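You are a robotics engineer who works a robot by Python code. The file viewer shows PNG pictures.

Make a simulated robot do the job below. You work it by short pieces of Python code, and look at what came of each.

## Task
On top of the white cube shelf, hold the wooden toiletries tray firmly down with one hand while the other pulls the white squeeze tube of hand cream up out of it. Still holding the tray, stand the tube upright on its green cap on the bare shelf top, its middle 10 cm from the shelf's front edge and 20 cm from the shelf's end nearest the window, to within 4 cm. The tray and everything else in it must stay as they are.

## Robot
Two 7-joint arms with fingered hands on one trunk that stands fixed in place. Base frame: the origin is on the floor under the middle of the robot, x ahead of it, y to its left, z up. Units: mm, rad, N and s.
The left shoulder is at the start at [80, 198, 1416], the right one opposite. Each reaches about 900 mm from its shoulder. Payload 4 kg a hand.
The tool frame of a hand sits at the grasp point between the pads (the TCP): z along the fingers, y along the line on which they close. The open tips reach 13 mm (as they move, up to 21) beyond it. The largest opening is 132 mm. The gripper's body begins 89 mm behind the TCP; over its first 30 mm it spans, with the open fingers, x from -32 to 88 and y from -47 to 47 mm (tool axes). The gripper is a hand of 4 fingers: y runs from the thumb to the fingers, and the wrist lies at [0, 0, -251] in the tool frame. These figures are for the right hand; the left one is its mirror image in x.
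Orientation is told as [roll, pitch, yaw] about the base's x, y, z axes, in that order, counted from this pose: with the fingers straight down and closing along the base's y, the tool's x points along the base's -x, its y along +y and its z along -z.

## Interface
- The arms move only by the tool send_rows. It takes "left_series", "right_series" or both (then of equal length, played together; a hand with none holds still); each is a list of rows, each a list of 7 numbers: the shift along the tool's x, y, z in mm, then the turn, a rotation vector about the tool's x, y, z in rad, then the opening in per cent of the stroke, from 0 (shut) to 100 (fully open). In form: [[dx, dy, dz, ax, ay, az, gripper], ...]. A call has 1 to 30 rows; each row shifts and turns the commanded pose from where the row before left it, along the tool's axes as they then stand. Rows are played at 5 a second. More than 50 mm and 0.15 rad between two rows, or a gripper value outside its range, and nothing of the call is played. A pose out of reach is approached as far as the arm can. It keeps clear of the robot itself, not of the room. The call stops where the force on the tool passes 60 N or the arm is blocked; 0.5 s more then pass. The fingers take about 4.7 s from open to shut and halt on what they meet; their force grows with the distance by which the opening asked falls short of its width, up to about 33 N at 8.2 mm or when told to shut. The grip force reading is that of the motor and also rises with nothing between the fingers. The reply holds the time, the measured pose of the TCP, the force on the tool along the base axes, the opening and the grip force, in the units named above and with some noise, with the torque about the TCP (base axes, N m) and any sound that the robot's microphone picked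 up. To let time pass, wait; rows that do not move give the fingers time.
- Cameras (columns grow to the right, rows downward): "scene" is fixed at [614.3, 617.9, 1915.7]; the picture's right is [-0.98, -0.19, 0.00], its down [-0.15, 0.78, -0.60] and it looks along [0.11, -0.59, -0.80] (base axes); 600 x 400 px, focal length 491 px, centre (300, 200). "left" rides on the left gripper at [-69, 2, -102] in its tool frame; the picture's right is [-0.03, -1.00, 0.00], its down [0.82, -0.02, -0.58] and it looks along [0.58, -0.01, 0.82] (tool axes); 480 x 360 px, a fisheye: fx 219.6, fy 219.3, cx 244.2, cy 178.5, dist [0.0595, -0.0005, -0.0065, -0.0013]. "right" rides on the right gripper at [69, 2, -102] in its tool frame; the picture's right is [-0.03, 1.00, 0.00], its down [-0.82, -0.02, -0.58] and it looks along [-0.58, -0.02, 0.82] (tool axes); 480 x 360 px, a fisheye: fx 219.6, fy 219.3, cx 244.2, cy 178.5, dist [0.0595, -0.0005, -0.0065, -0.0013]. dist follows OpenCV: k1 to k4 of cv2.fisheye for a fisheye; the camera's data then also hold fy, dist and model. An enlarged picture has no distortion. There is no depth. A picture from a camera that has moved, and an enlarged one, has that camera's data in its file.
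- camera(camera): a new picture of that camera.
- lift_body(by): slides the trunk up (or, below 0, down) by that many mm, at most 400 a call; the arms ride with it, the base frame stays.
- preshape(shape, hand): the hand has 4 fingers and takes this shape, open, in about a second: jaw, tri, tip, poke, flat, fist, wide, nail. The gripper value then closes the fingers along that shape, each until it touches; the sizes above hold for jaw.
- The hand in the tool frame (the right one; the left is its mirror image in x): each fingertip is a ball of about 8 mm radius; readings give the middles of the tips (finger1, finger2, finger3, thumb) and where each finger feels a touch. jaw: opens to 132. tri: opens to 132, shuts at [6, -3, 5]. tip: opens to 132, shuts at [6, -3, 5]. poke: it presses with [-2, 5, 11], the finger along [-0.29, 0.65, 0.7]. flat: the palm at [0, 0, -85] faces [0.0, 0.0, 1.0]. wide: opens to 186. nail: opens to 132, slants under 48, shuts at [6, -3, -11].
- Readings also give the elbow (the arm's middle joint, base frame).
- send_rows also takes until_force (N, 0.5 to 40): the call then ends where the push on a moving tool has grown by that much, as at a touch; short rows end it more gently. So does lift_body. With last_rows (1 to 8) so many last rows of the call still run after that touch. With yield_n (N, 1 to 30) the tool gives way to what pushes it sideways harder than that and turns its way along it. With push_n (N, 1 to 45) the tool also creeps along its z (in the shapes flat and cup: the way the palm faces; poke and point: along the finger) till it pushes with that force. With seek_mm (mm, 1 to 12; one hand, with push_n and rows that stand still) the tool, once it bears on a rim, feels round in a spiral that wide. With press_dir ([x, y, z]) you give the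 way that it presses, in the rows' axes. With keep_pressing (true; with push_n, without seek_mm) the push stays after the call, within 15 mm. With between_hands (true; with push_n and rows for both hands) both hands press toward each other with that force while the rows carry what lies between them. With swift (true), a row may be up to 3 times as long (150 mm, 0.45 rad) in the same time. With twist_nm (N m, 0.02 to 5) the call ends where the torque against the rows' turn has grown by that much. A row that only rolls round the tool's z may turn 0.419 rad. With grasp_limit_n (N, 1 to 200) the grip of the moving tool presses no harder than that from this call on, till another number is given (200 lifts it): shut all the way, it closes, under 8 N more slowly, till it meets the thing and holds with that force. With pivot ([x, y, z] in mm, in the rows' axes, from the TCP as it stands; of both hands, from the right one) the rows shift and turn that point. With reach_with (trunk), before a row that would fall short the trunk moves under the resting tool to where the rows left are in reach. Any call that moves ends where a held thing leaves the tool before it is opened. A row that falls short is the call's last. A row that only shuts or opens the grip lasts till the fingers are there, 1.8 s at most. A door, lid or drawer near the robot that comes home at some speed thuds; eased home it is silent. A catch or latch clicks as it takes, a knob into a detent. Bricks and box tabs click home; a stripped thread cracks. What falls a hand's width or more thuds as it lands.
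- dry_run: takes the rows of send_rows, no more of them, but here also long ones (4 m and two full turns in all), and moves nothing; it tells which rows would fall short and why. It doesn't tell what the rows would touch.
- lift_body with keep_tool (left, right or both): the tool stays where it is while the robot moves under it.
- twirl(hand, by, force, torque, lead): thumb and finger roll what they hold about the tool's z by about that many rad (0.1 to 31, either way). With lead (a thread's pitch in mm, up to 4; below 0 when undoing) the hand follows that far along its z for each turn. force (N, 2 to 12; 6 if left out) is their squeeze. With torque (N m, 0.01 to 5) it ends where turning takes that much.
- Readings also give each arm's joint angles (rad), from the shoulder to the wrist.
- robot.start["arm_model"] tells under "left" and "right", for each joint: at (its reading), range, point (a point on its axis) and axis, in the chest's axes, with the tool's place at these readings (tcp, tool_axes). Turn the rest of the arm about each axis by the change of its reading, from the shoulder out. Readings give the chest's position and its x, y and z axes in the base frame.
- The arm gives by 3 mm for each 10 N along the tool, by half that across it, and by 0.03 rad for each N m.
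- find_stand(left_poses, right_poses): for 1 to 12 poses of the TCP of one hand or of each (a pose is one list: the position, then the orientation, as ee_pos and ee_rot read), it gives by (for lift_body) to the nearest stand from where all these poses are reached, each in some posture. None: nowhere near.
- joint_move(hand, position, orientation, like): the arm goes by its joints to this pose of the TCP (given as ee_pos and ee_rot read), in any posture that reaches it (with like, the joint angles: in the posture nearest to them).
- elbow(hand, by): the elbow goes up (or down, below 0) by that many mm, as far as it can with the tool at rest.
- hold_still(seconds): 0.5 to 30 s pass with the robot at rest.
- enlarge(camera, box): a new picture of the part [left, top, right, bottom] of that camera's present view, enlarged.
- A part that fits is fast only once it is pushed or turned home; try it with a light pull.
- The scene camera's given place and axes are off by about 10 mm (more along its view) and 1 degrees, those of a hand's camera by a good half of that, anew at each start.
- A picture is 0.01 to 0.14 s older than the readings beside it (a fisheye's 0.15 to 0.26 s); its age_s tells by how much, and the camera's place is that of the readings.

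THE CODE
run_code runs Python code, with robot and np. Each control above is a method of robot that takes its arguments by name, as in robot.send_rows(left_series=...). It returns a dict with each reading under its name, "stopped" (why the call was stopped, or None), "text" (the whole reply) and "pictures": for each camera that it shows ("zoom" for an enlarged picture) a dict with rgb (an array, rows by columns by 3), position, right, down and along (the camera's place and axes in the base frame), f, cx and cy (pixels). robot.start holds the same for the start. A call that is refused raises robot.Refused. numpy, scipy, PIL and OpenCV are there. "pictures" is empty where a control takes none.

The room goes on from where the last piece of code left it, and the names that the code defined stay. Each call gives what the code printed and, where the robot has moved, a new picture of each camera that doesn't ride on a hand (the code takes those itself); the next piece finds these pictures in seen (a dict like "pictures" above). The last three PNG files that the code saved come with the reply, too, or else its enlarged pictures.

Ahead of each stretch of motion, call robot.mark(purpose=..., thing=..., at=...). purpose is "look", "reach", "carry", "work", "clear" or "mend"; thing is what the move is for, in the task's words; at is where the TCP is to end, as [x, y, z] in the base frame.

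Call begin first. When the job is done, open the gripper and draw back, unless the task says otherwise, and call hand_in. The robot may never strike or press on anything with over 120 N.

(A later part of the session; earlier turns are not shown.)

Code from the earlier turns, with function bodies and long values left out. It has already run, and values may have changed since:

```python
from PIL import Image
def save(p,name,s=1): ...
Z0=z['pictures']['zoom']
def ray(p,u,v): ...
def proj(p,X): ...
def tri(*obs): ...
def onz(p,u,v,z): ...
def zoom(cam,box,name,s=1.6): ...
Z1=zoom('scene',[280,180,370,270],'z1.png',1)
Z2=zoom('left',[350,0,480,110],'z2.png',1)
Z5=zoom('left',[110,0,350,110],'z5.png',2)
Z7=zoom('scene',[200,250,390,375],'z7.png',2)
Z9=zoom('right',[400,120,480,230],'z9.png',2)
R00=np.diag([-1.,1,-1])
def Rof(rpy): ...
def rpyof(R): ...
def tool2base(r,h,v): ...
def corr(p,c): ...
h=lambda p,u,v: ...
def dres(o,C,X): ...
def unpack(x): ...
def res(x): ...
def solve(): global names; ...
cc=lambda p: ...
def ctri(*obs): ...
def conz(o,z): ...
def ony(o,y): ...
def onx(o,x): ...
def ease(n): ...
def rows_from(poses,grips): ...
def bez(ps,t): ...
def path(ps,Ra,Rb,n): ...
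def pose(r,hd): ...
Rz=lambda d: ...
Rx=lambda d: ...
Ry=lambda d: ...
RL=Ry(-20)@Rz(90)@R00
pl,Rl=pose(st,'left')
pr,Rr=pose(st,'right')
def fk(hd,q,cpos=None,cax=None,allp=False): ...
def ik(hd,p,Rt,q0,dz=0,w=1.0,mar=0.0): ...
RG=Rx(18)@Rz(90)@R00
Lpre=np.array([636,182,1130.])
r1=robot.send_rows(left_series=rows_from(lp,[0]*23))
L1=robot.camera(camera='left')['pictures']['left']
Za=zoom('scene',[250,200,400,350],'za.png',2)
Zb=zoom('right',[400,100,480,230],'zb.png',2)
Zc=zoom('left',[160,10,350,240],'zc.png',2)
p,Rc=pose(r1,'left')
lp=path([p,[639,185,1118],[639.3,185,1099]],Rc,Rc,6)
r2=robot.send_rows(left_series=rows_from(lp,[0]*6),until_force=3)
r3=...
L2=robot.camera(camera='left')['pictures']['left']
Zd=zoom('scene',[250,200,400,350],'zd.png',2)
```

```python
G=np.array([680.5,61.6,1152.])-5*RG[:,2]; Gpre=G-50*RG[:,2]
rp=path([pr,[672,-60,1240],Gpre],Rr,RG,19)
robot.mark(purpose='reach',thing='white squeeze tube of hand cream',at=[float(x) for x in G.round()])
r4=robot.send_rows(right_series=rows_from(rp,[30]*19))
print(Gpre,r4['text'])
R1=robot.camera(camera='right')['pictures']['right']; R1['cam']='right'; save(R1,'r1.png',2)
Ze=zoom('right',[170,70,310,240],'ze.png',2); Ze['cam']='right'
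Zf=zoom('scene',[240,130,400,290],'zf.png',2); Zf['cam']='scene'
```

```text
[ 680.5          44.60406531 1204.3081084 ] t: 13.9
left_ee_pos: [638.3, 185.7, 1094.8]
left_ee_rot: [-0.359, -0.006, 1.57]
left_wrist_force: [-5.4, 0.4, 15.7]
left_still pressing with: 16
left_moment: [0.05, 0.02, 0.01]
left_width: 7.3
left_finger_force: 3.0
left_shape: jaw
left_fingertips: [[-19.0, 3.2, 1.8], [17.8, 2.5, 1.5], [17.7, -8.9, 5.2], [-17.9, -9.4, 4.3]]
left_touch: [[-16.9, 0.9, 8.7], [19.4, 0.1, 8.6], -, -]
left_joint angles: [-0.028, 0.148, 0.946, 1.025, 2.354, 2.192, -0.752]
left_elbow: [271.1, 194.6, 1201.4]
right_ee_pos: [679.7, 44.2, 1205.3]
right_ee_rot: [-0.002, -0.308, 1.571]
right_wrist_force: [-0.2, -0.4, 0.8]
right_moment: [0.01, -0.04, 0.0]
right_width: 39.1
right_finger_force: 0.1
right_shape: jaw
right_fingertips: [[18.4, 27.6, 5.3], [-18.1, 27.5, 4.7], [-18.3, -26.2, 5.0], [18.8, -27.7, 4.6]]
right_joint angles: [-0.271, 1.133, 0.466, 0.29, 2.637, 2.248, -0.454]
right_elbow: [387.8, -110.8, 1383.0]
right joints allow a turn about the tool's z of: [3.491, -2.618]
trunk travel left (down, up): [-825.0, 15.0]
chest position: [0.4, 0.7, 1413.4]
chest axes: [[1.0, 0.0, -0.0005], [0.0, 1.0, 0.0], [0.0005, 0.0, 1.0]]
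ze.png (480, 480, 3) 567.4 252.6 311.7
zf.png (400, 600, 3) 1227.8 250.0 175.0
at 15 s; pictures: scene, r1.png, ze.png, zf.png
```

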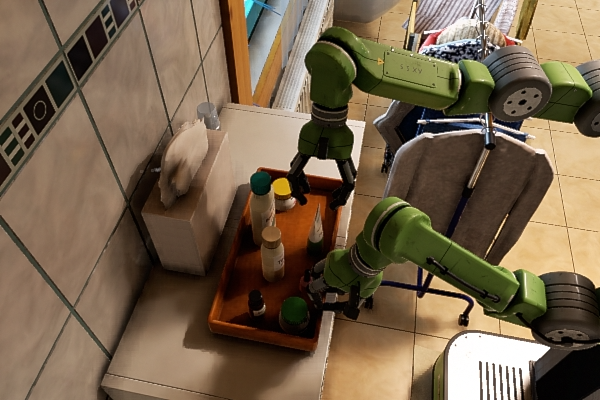

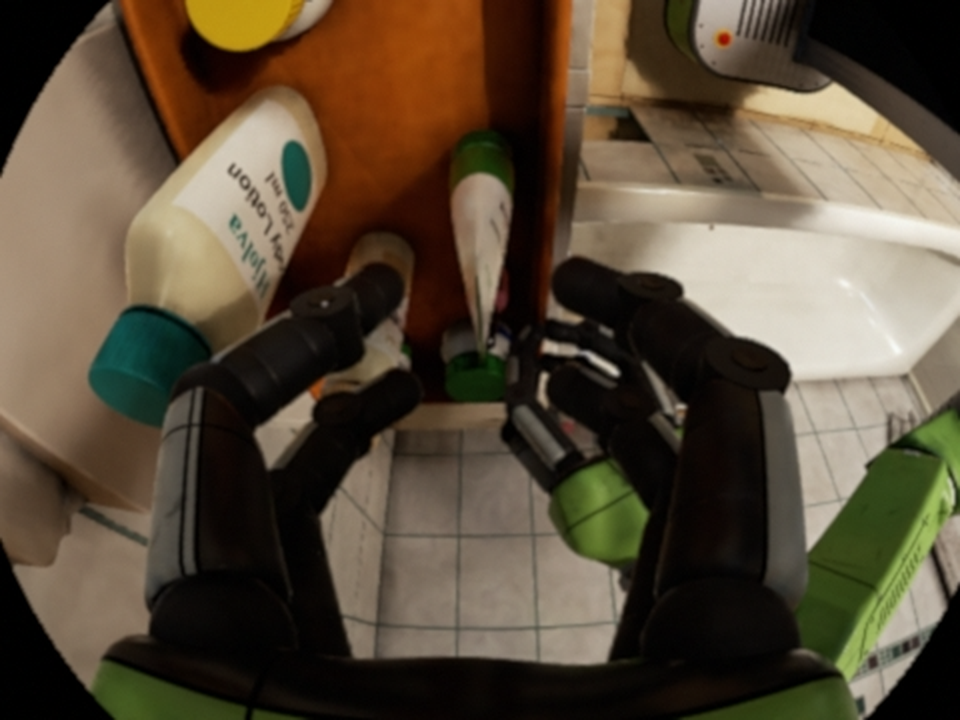

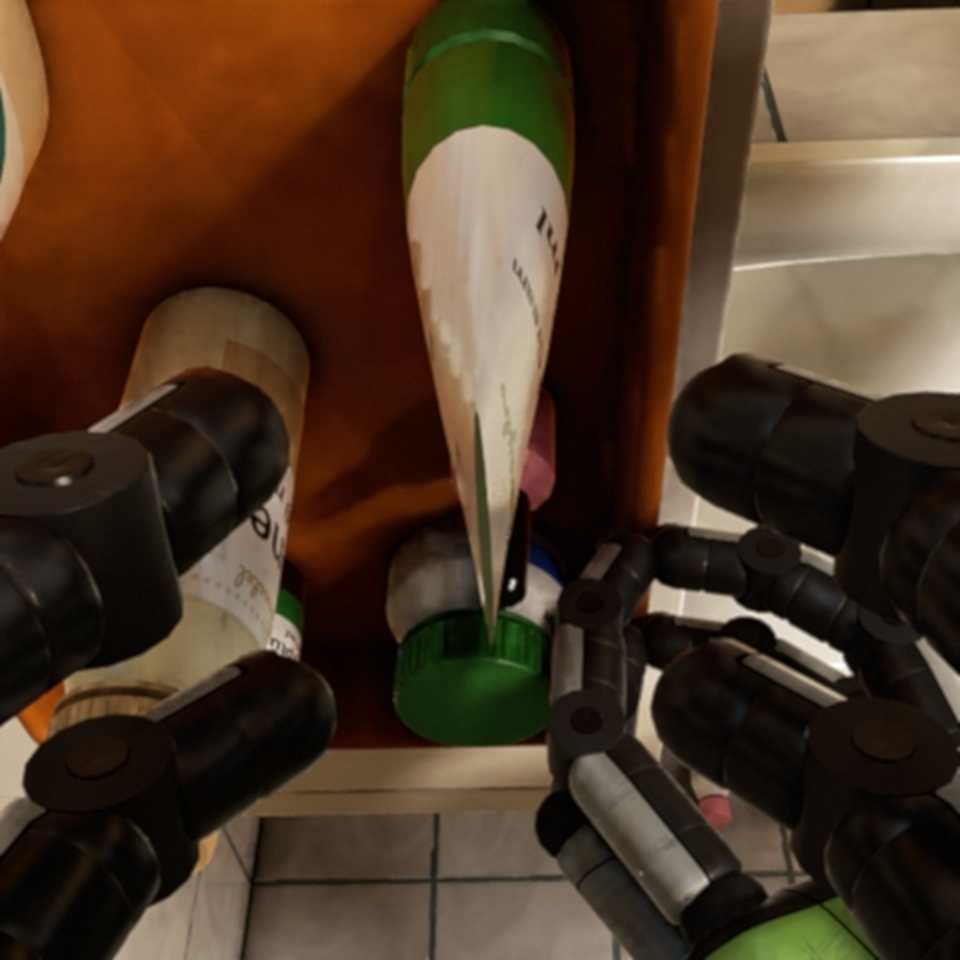

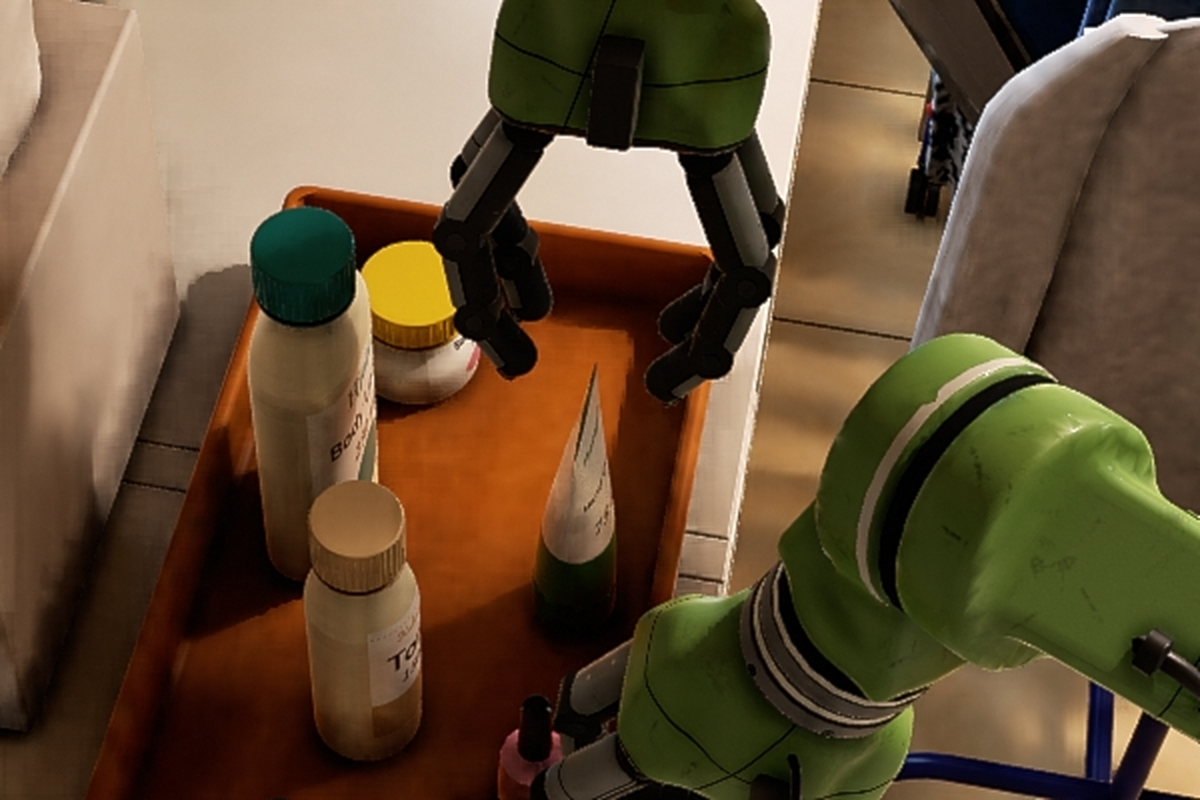

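```python
print('crimp on z',conz(h(Ze,476,410),1180),conz(h(Ze,491,645),1180))
print(ctri(h(Ze,476,410),h(Zf,596,364)),ctri(h(Ze,491,645),(Z1,257,192),(Z2,277,325)))
ft=r4['right_fingertips']
for v in ft: 
    X=tool2base(r4,'right',v); print(X.round(1),(2*proj(cc(Ze),X)).round(),(2*proj(cc(Zf),X)).round())
print(ctri(h(Ze,737,428),h(Zf,675,323)),ctri(h(Ze,707,698),h(Zf,664,384)),ctri(h(Ze,283,712),h(Zf,518,358)),ctri(h(Ze,222,442),h(Zf,534,302)))
print('band',conz(h(Ze,403,150),1080),conz(h(Ze,575,150),1080))
print('cap bottom',onx(h(Zd,545,308),680.5),ony(h(Zd,545,308),61.6+15))
```

```text
crimp on z [ 679.8   35.7 1180. ] [ 679.9   82.9 1180. ]
(array([ 680.3,   37.6, 1178. ]), [0.4, 0.4]) (array([ 680.2,   84.9, 1178.8]), [0.3, 0.8, 0.9])
[ 652.1   28.3 1194.6] [734. 443.] [678. 329.]
[ 652.2   62.9 1206.3] [709. 715.] [666. 383.]
[ 705.9   63.1 1206.1] [276. 726.] [519. 360.]
[ 707.4   27.7 1195.3] [209. 458.] [532. 304.]
(array([ 653. ,   25.8, 1195. ]), [0.8, 0.8]) (array([ 652.7,   62. , 1204.3]), [0.3, 0.3]) (array([ 705.6,   61.7, 1205.2]), [0.8, 0.8]) (array([ 706.4,   26.2, 1194.5]), [0.5, 0.5])
band [ 695.7   60.  1080. ] [ 663.1   61.2 1080. ]
cap bottom [ 680.5   57.  1012.9] [ 678.1   76.6 1045.2]
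at 15 s; pictures: none, as the robot has not moved
```

```python
p,Rc=pose(r4,'right')
G=np.array([679.8,61.8,1151.])-5*Rc[:,2]
rp=path([p,G],Rc,Rc,6)
r5=robot.send_rows(right_series=rows_from(rp,[28,26,24,22,20,18]))
print({k:r5[k] for k in ('stopped','right_ee_pos','right_wrist_force','right_width')},G)
r6=robot.send_rows(right_series=[[0,0,0,0,0,0,0]]*2,grasp_limit_n=14)
print(r6['text'])
Zg=zoom('right',[170,50,310,260],'zg.png',2); Zg['cam']='right'
Zh=zoom('scene',[240,130,400,290],'zh.png',2); Zh['cam']='scene'
```

```text
{'stopped': None, 'right_ee_pos': [678.2, 60.8, 1155.9], 'right_wrist_force': [-1.0, -0.1, 0.0], 'right_width': 23.4} [ 679.79030873   60.28423422 1155.76469938]
t: 20.5
left_ee_pos: [638.2, 185.7, 1094.4]
left_ee_rot: [-0.359, -0.006, 1.57]
left_wrist_force: [-5.8, 0.6, 15.4]
left_mean force: [-5.29, 0.1, 15.38]
left_still pressing with: 16
left_moment: [0.03, 0.04, -0.01]
left_width: 8.1
left_finger_force: 3.0
left_shape: jaw
left_fingertips: [[-18.0, 2.9, 1.3], [17.8, 2.5, 1.5], [18.1, -9.4, 5.1], [-17.9, -9.5, 4.2]]
left_touch: [[-17.6, 1.0, 7.9], [20.2, 0.2, 7.7], -, -]
left_joint angles: [-0.028, 0.148, 0.944, 1.025, 2.356, 2.19, -0.75]
left_elbow: [271.1, 194.6, 1201.4]
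right_ee_pos: [678.3, 60.5, 1155.9]
right_ee_rot: [-0.002, -0.308, 1.569]
right_wrist_force: [0.2, 0.2, 0.0]
right_mean force: [0.01, -0.06, 0.3]
right_moment: [-0.06, -0.07, 0.01]
right_width: 5.0
right_finger_force: 12.3
right_shape: jaw
right_fingertips: [[18.1, 11.8, 5.1], [-18.3, 7.6, 4.5], [-17.5, -10.1, 4.4], [18.6, -9.7, 4.7]]
right_touch: [[16.9, 5.7, 6.5], [-18.0, 3.2, 4.5], [-18.9, -4.4, 5.0], [17.3, -5.1, 6.2]]
right_joint angles: [-0.297, 1.096, 0.372, 0.351, 2.704, 2.128, -0.377]
right_elbow: [383.6, -104.2, 1354.9]
right joints allow a turn about the tool's z of: [3.316, -2.618]
trunk travel left (down, up): [-825.0, 15.0]
chest position: [0.2, 0.6, 1413.5]
chest axes: [[1.0, 0.0, -0.0004], [0.0, 1.0, 0.0], [0.0004, 0.0, 1.0]]
zg.png (480, 480, 3) 447.9 250.3 300.9
zh.png (400, 600, 3) 1227.8 250.0 175.0
at 21 s; pictures: scene, zg.png, zh.png
```

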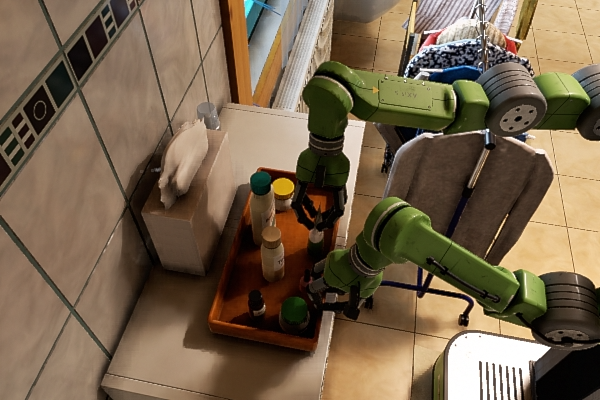

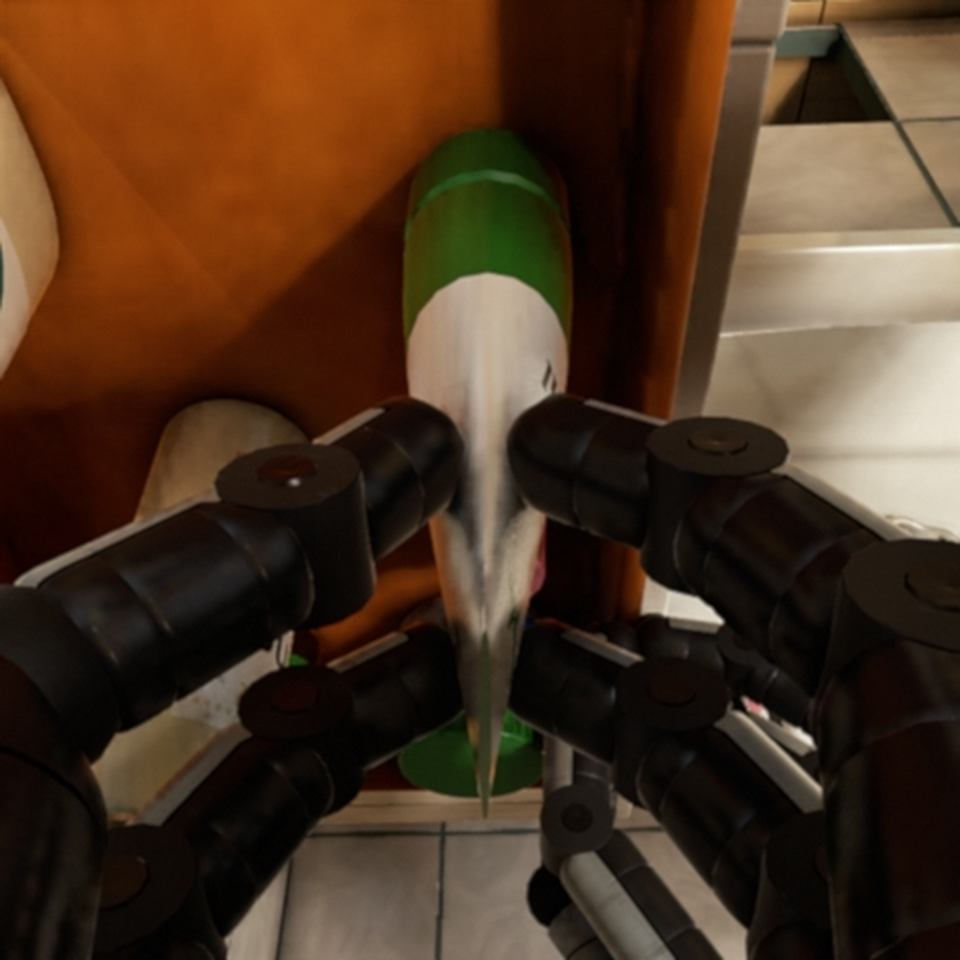

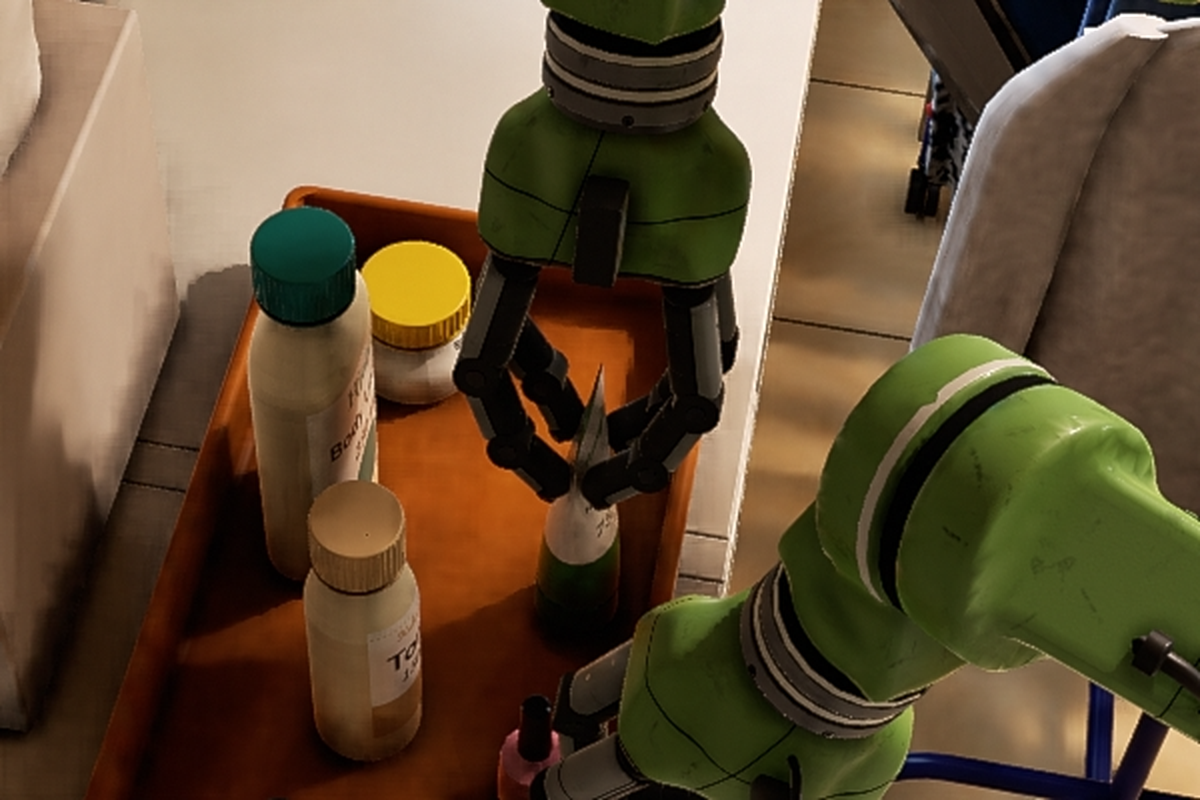

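```python
p,Rc=pose(r6,'right'); Gm=p.copy(); RGm=Rc.copy()
U=p+[0,0,58]
robot.mark(purpose='work',thing='white squeeze tube of hand cream',at=[float(x) for x in U.round()])
r7=robot.send_rows(right_series=rows_from(path([p,U],Rc,Rc,8),[0]*8))
print(r7['text'])
Zi=zoom('right',[170,50,310,260],'zi.png',2); Zi['cam']='right'
Zj=zoom('scene',[240,130,400,290],'zj.png',2); Zj['cam']='scene'
```

```text
t: 23.1
left_ee_pos: [638.3, 185.7, 1094.5]
left_ee_rot: [-0.359, -0.006, 1.57]
left_wrist_force: [-5.5, -1.0, 15.4]
left_still pressing with: 16
left_moment: [0.03, 0.01, 0.07]
left_width: 8.1
left_finger_force: 3.4
left_shape: jaw
left_fingertips: [[-18.0, 2.9, 1.3], [17.8, 2.5, 1.5], [17.7, -9.8, 4.5], [-17.9, -9.5, 4.2]]
left_touch: [[-16.9, 1.1, 7.3], [19.6, 0.0, 7.8], -, -]
left_joint angles: [-0.028, 0.148, 0.946, 1.025, 2.356, 2.192, -0.75]
left_elbow: [271.1, 194.6, 1201.4]
right_ee_pos: [678.5, 60.0, 1214.1]
right_ee_rot: [-0.002, -0.308, 1.569]
right_wrist_force: [-0.5, 0.4, -0.5]
right_moment: [-0.06, 0.02, 0.02]
right_width: 5.1
right_finger_force: 14.1
right_shape: jaw
right_fingertips: [[18.1, 11.8, 5.1], [-18.3, 7.6, 4.5], [-18.2, -8.5, 5.2], [18.5, -9.4, 5.0]]
right_touch: [[17.5, 5.9, 6.1], [-17.3, 3.2, 5.0], [-18.0, -4.3, 5.4], [17.0, -4.6, 6.1]]
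right_joint angles: [-0.295, 1.197, 0.398, 0.293, 2.644, 2.234, -0.422]
right_elbow: [390.7, -105.0, 1392.8]
right joints allow a turn about the tool's z of: [3.491, -2.618]
trunk travel left (down, up): [-825.0, 15.0]
chest position: [0.4, 0.6, 1413.4]
chest axes: [[1.0, 0.0, -0.0005], [0.0, 1.0, 0.0], [0.0005, 0.0, 1.0]]
zi.png (480, 480, 3) 447.9 250.3 300.9
zj.png (400, 600, 3) 1227.8 250.0 175.0
at 24 s; pictures: scene, zi.png, zj.png
```

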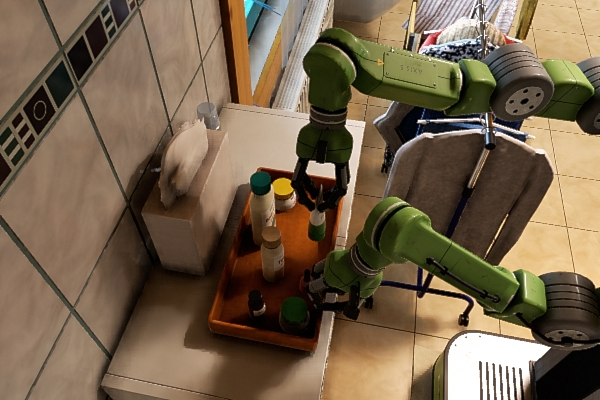

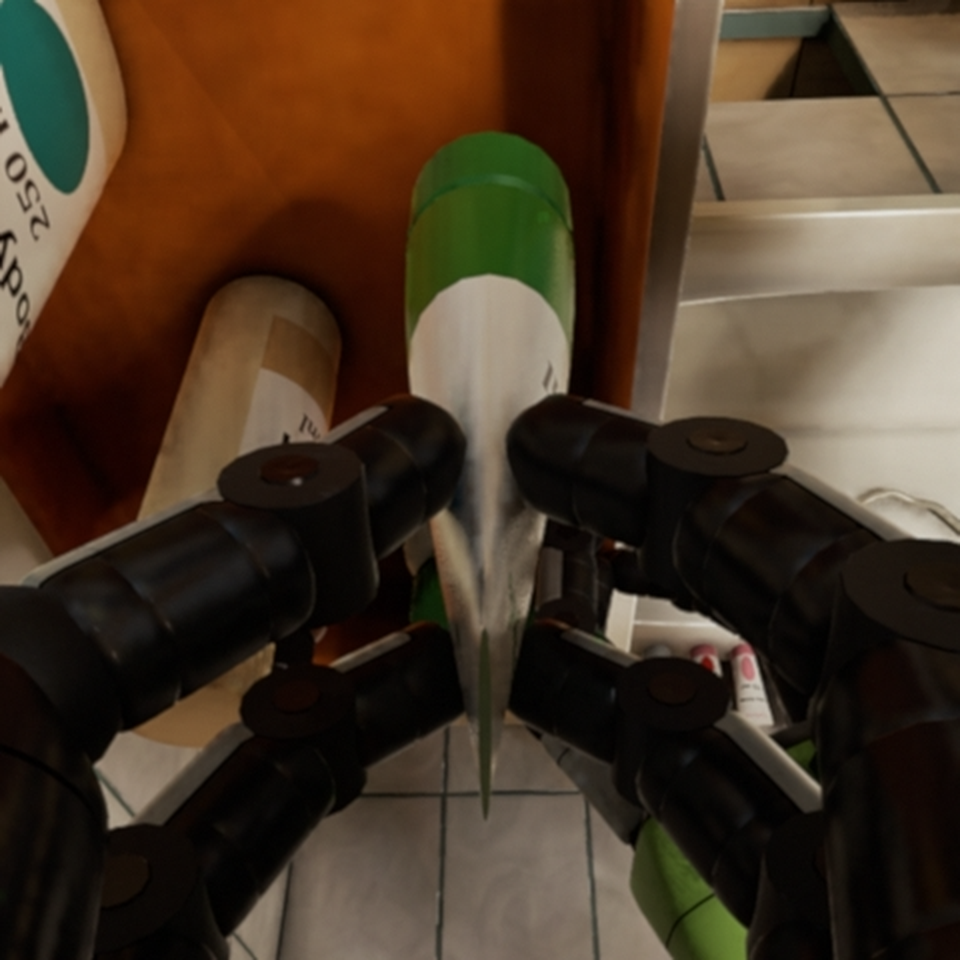

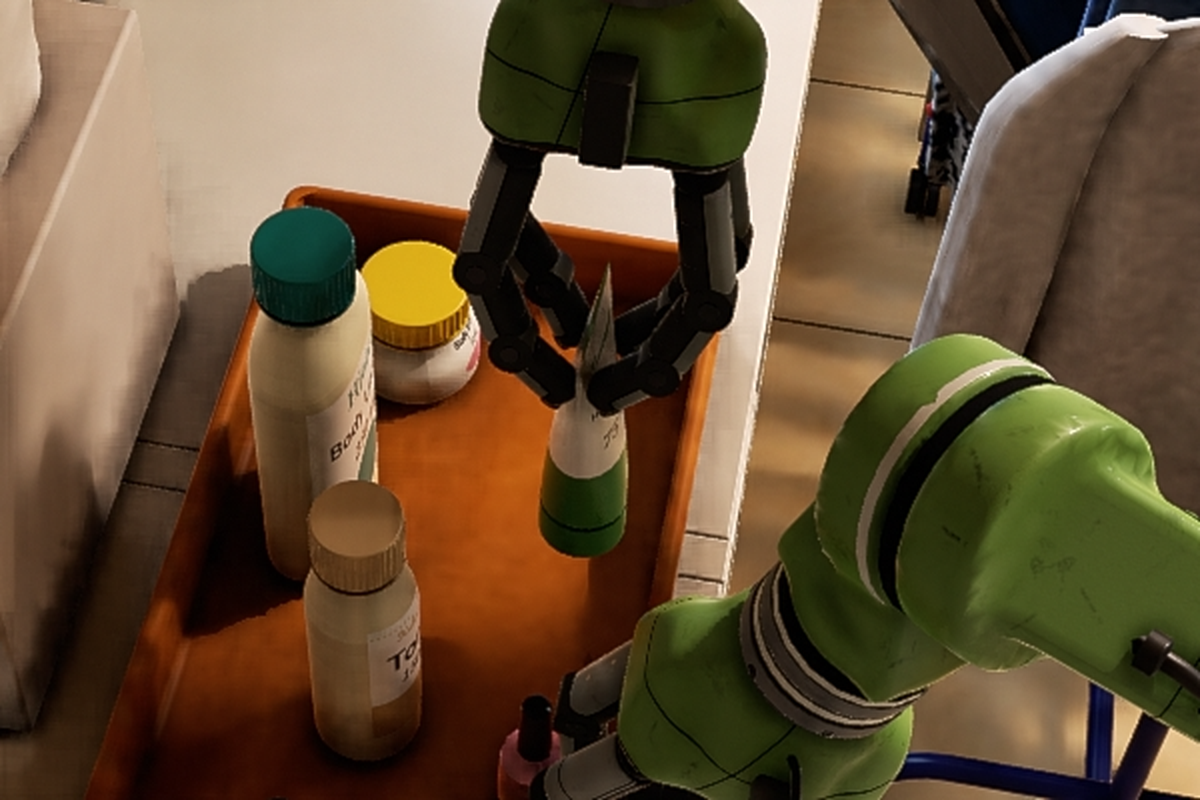

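```python
p,Rc=pose(r7,'right'); RP=Rz(-30)@Rc
T=np.array([721.5,-150.5,1150.])
cp_=path([p,[684,-50,1222],[721.5,-153,1228],[721.5,-151,1215],T+[0,0,10]],Rc,RP,17)
clear=[(round(q[1]),round(q[2]-109-1087)) for q,_ in cp_ if -140<q[1]<-70]; print(clear)
rows=rows_from(cp_,[0]*17)
d=robot.dry_run(right_series=rows)['text']; print(d)
assert d.startswith('every row') and all(c>10 for y,c in clear if y>-128)
robot.mark(purpose='carry',thing='white squeeze tube of hand cream',at=[float(x) for x in T.round()])
r8=robot.send_rows(right_series=rows)
print({k:r8[k] for k in ('stopped','right_ee_pos','right_wrist_force','right_width','left_wrist_force')})
if r8['stopped'] is None:
    p,Rc=pose(r8,'right')
    r9=robot.send_rows(right_series=[[*map(float,Rc.T@np.array([0,0,-s])),0,0,0,0] for s in (3,2.5,2,1.5,1.5,1.5,1.5,1.5,1.5,1.5)],until_force=1.5)
    print(r9['text'])
R2=robot.camera(camera='right')['pictures']['right']; R2['cam']='right'; save(R2,'r2.png',2)
Zk=zoom('right',[170,50,310,260],'zk.png',2); Zk['cam']='right'
Zl=zoom('scene',[220,70,380,230],'zl.png',2); Zl['cam']='scene'
```

```text
[(-79, 25), (-103, 23), (-122, 20), (-136, 15)]
every row is in reach
right fingertips at the last pose, as now bent (base frame): [[705.0, -158.0, 1148.0], [724.0, -130.0, 1160.0], [739.0, -138.0, 1159.0], [722.0, -168.0, 1148.0]]
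{'stopped': None, 'right_ee_pos': [721.7, -149.5, 1159.2], 'right_wrist_force': [0.4, 0.0, -0.6], 'right_width': 5.1, 'left_wrist_force': [-5.3, 1.8, 14.2]}
t: 31.4
left_ee_pos: [638.4, 185.6, 1094.4]
left_ee_rot: [-0.359, -0.006, 1.57]
left_wrist_force: [-5.5, 0.8, 15.7]
left_still pressing with: 16
left_moment: [0.06, 0.0, 0.0]
left_width: 8.1
left_finger_force: 2.6
left_shape: jaw
left_fingertips: [[-18.0, 2.9, 1.3], [17.8, 2.5, 1.5], [17.7, -9.8, 4.5], [-17.9, -9.5, 4.2]]
left_touch: [[-17.4, 0.9, 8.3], [19.9, 0.8, 8.1], -, -]
left_joint angles: [-0.028, 0.148, 0.944, 1.025, 2.356, 2.19, -0.75]
left_elbow: [271.1, 194.6, 1201.4]
right_ee_pos: [721.1, -150.2, 1149.0]
right_ee_rot: [0.004, -0.315, 1.05]
right_wrist_force: [0.6, -0.3, -0.7]
right_moment: [-0.04, -0.01, 0.01]
right_width: 5.1
right_finger_force: 13.8
right_shape: jaw
right_fingertips: [[17.7, 10.4, 5.4], [-17.9, 7.3, 5.0], [-18.2, -8.5, 5.2], [17.7, -9.1, 5.5]]
right_touch: [[17.1, 6.5, 5.0], [-17.6, 3.1, 5.6], [-18.0, -4.5, 4.8], [16.9, -4.9, 6.3]]
right_joint angles: [0.033, 0.901, 0.51, 0.506, 2.651, 2.192, -0.208]
right_elbow: [383.9, -205.5, 1315.6]
right joints allow a turn about the tool's z of: [3.142, -2.793]
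trunk travel left (down, up): [-823.0, 17.0]
chest position: [1.8, -0.3, 1413.0]
chest axes: [[1.0, 0.0, -0.0005], [0.0, 1.0, 0.0004], [0.0005, -0.0004, 1.0]]
stopped in row 7 (right hand): the force on the tool changed by as much as was asked; the commanded pose now lies on the row's line, as far along as the tool got
zk.png (480, 480, 3) 447.9 250.3 300.9
zl.png (400, 600, 3) 1227.8 300.0 325.0
at 32 s; pictures: scene, r2.png, zk.png, zl.png
```

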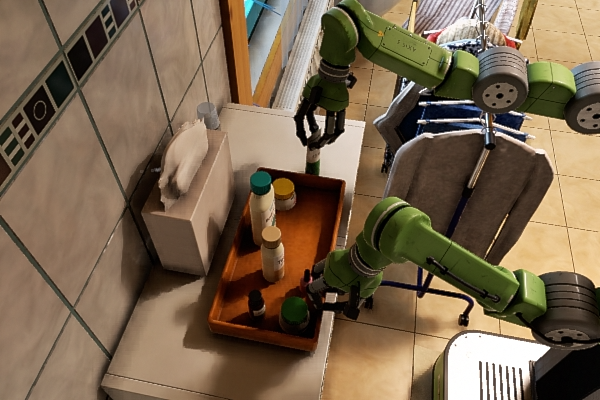

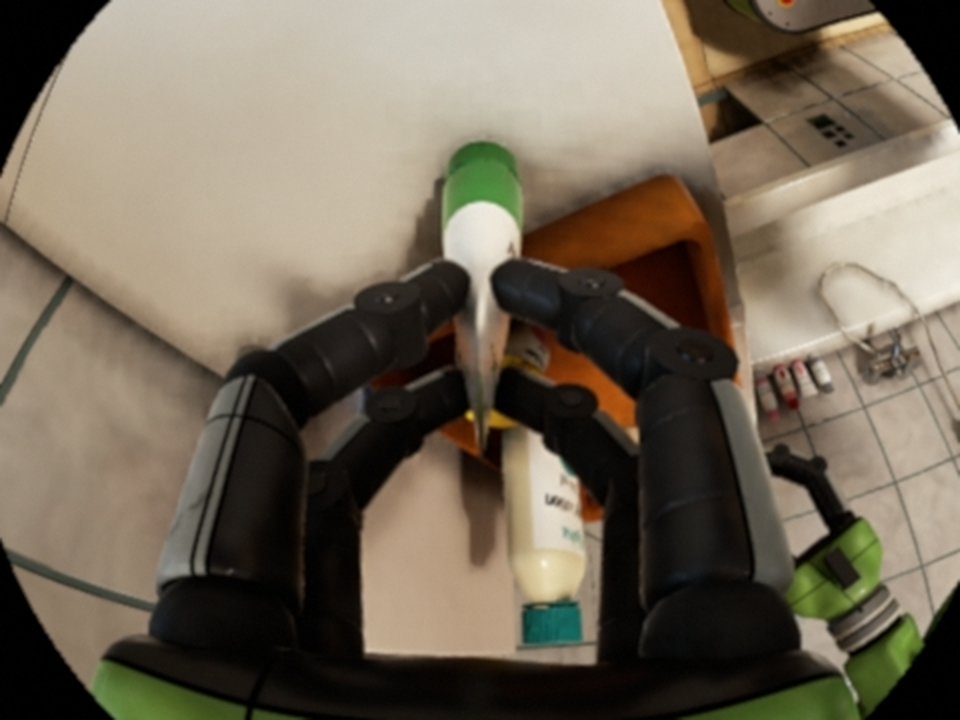

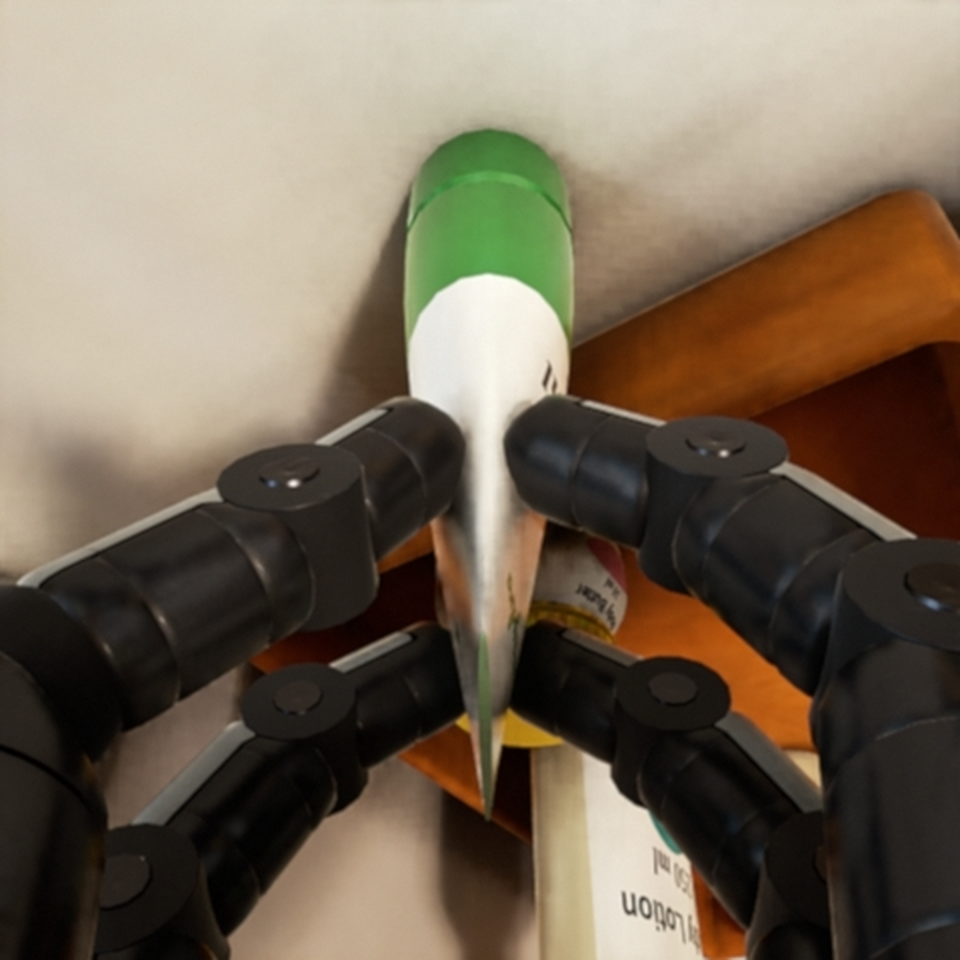

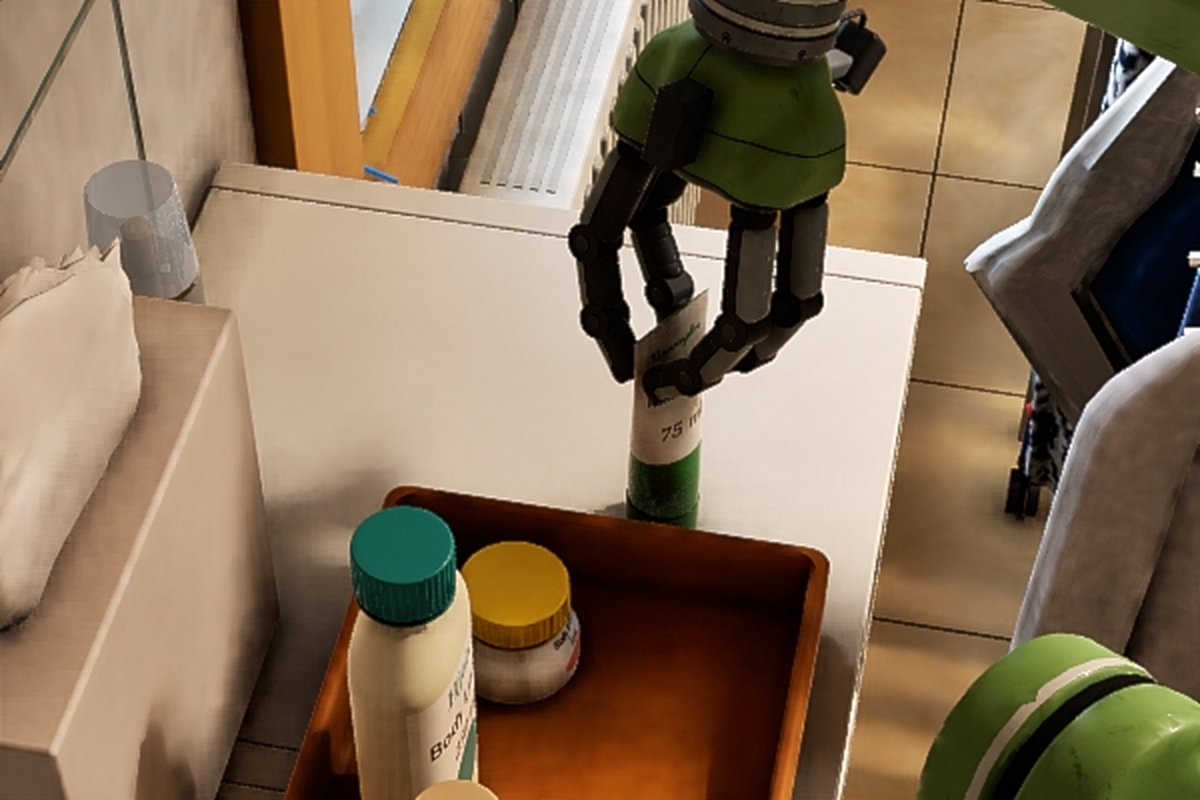

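```python
p,Rc=pose(r9,'right')
E=np.array([660,-215,1250.])
robot.mark(purpose='clear',thing='white squeeze tube of hand cream',at=[float(x) for x in E])
ps=path([p,p-85*Rc[:,2],E],Rc,Rc,10)
rows=[[0,0,0,0,0,0,30]]+rows_from(ps,[34,38,42,46,50,54,58,62,66,70])
d=robot.dry_run(right_series=rows)['text']; print(d)
assert d.startswith('every row')
r10=robot.send_rows(right_series=rows)
print(r10['text'])
R3=robot.camera(camera='right')['pictures']['right']; R3['cam']='right'; save(R3,'r3.png',2)
Zm=zoom('right',[160,60,330,230],'zm.png',2); Zm['cam']='right'
Zn=zoom('scene',[220,70,380,230],'zn.png',2); Zn['cam']='scene'
```

```text
every row is in reach
right fingertips at the last pose, as now bent (base frame): [[644.0, -222.0, 1238.0], [663.0, -194.0, 1250.0], [678.0, -202.0, 1250.0], [660.0, -233.0, 1238.0]]
t: 36.6
left_ee_pos: [638.4, 185.6, 1094.4]
left_ee_rot: [-0.359, -0.006, 1.57]
left_wrist_force: [-5.5, 1.8, 15.0]
left_still pressing with: 16
left_moment: [0.05, 0.03, 0.04]
left_width: 8.1
left_finger_force: 3.6
left_shape: jaw
left_fingertips: [[-18.0, 2.9, 1.3], [17.8, 2.5, 1.5], [17.7, -9.8, 4.5], [-17.9, -9.5, 4.2]]
left_touch: [[-17.7, 1.2, 8.2], [19.8, -0.7, 7.9], -, -]
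left_joint angles: [-0.028, 0.148, 0.944, 1.023, 2.356, 2.19, -0.75]
left_elbow: [268.8, 192.7, 1201.2]
right_ee_pos: [661.6, -215.0, 1250.6]
right_ee_rot: [0.003, -0.314, 1.048]
right_wrist_force: [0.4, -0.1, -0.1]
right_moment: [0.02, -0.02, -0.02]
right_width: 88.8
right_finger_force: 0.0
right_shape: jaw
right_fingertips: [[18.0, 53.1, 4.9], [-18.3, 53.9, 5.6], [-18.1, -54.2, 4.8], [18.8, -54.4, 4.5]]
right_joint angles: [0.152, 0.737, 1.03, 0.367, 2.354, 2.655, -0.586]
right_elbow: [349.0, -240.8, 1356.6]
right joints allow a turn about the tool's z of: [3.665, -2.443]
trunk travel left (down, up): [-823.0, 17.0]
chest position: [1.6, -0.5, 1413.1]
chest axes: [[1.0, 0.0, -0.0003], [0.0, 1.0, 0.0006], [0.0003, -0.0006, 1.0]]
zm.png (480, 480, 3) 543.5 237.2 339.8
zn.png (400, 600, 3) 1227.8 300.0 325.0
at 37 s; pictures: scene, r3.png, zm.png, zn.png
```

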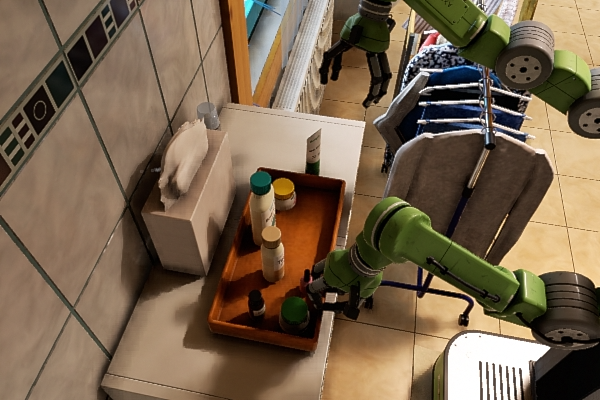

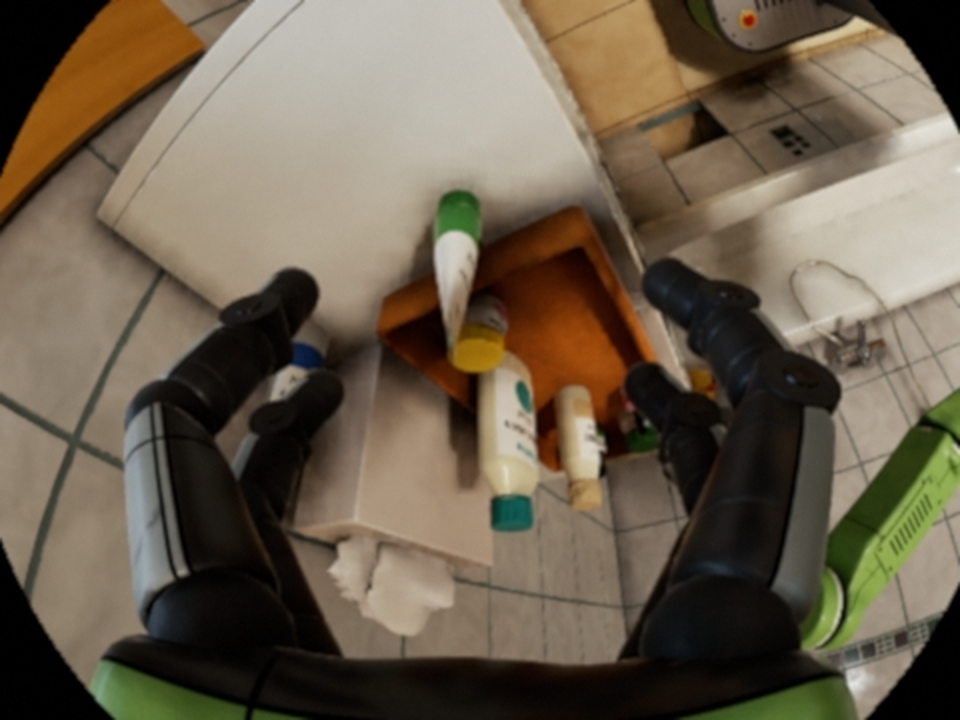

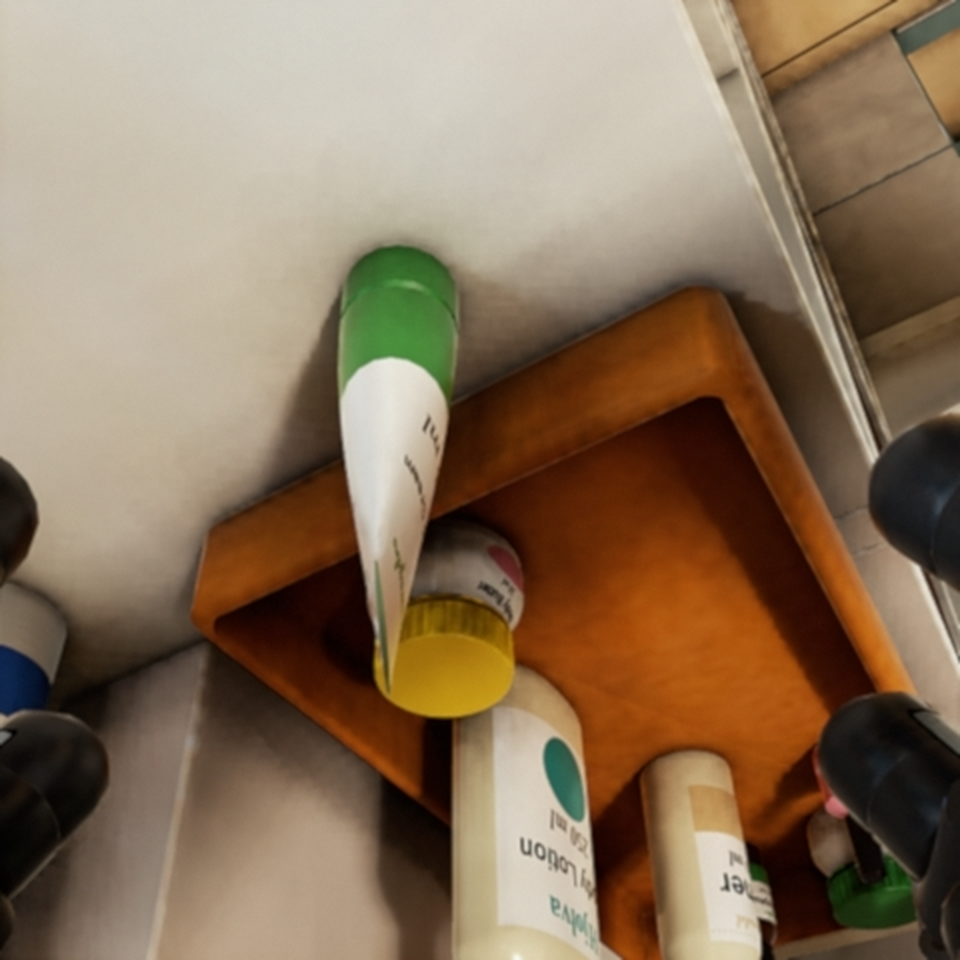

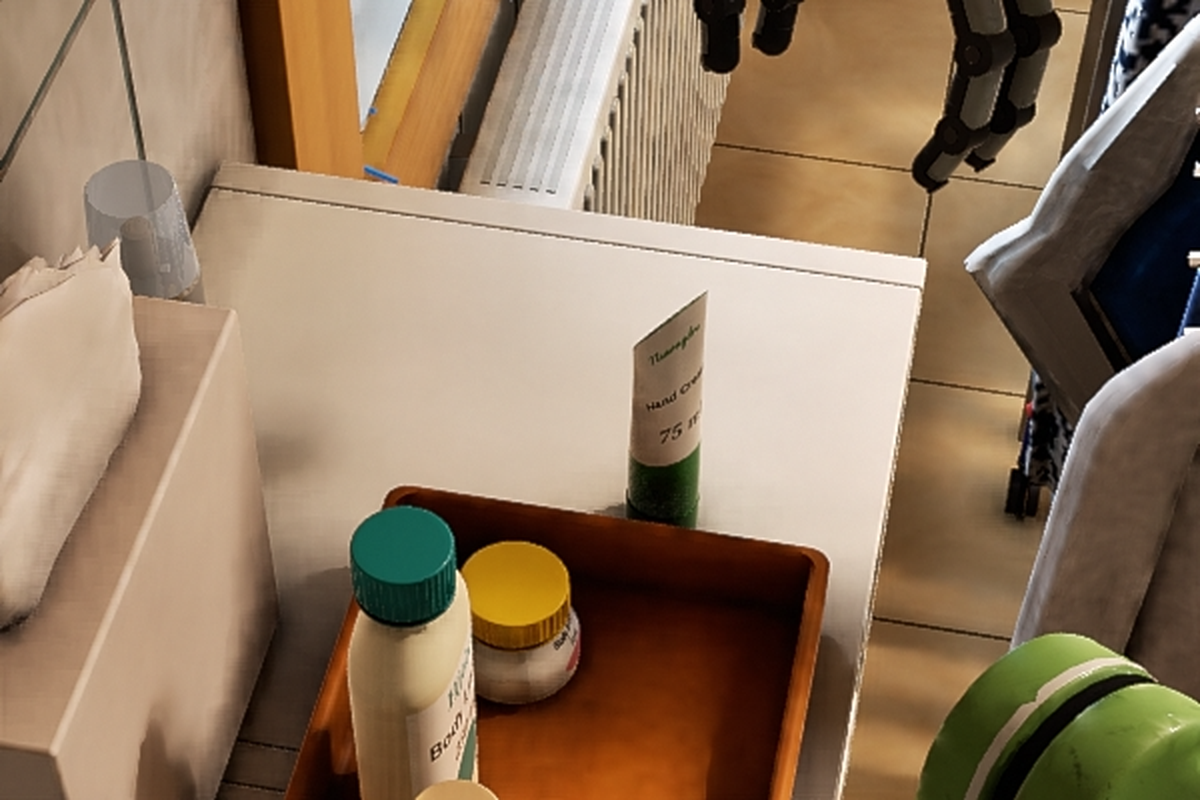

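```python
a=ctri(h(Zm,377,558),h(Zn,708,290)); b=ctri(h(Zm,389,697),h(Zn,635,346)); m=(a[0]+b[0])/2
print(a,b,'from front',m[0]-621.5,'from window end',m[1]+349)
assert abs(m[0]-721.5)<15 and abs(m[1]+149)<15
p,Rc=pose(r10,'left')
E=np.array([575,200,1200.])
ps=path([p,p-70*Rc[:,2],E],Rc,Rc,11)
rows=rows_from(ps,[0,0,0,0,6,12,18,24,30,36,42])
d=robot.dry_run(left_series=rows)['text']; print(d)
assert d.startswith('every row')
robot.mark(purpose='clear',thing='wooden toiletries tray',at=[float(x) for x in E])
r11=robot.send_rows(left_series=rows)
print(r11['text'])
Zo=zoom('scene',[180,140,390,370],'zo.png',1)
both=np.hstack([Z0['rgb'],Zo['rgb']]).astype(np.uint8); Image.fromarray(both).save('cmp.png')
Zp=zoom('scene',[200,250,390,375],'zp.png',2)
```

```text
(array([ 709.7, -168.2, 1171.4]), [0.6, 0.6]) (array([ 734.4, -128.1, 1172.2]), [0.3, 0.3]) from front 100.54999999999995 from window end 200.85000000000002
every row is in reach
left fingertips at the last pose, as now bent (base frame): [[575.0, 218.0, 1189.0], [575.0, 182.0, 1189.0], [587.0, 182.0, 1190.0], [588.0, 218.0, 1190.0]]
t: 42.0
left_ee_pos: [578.1, 200.1, 1192.3]
left_ee_rot: [-0.348, -0.004, 1.57]
left_wrist_force: [-0.1, 0.3, -0.9]
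left_moment: [0.02, 0.0, 0.02]
left_width: 54.8
left_finger_force: 0.0
left_shape: jaw
left_fingertips: [[-18.1, 35.0, 5.2], [17.8, 34.9, 5.2], [18.2, -34.6, 5.1], [-17.7, -34.4, 4.1]]
left_joint angles: [0.005, -0.061, 1.412, 0.983, 2.065, 2.616, -1.086]
left_elbow: [241.4, 196.5, 1244.1]
right_ee_pos: [660.8, -213.1, 1248.0]
right_ee_rot: [0.003, -0.314, 1.048]
right_wrist_force: [0.3, 0.4, 0.0]
right_moment: [-0.04, -0.01, 0.01]
right_width: 88.8
right_finger_force: 0.1
right_shape: jaw
right_fingertips: [[18.0, 53.1, 4.9], [-18.3, 53.9, 5.6], [-18.1, -54.2, 4.8], [18.8, -54.4, 4.5]]
right_joint angles: [0.154, 0.728, 1.042, 0.365, 2.351, 2.66, -0.59]
right_elbow: [345.1, -240.8, 1357.0]
left joints allow a turn about the tool's z of: [2.094, -4.189]
trunk travel left (down, up): [-823.0, 17.0]
chest position: [4.5, -0.3, 1413.5]
chest axes: [[1.0, 0.0, -0.0029], [0.0, 1.0, 0.0002], [0.0029, -0.0002, 1.0]]
zo.png (400, 600, 3) 854.1 326.1 104.3
zp.png (400, 600, 3) 1550.9 315.8 -155.3
at 42 s; pictures: scene, zo.png, cmp.png, zp.png
```

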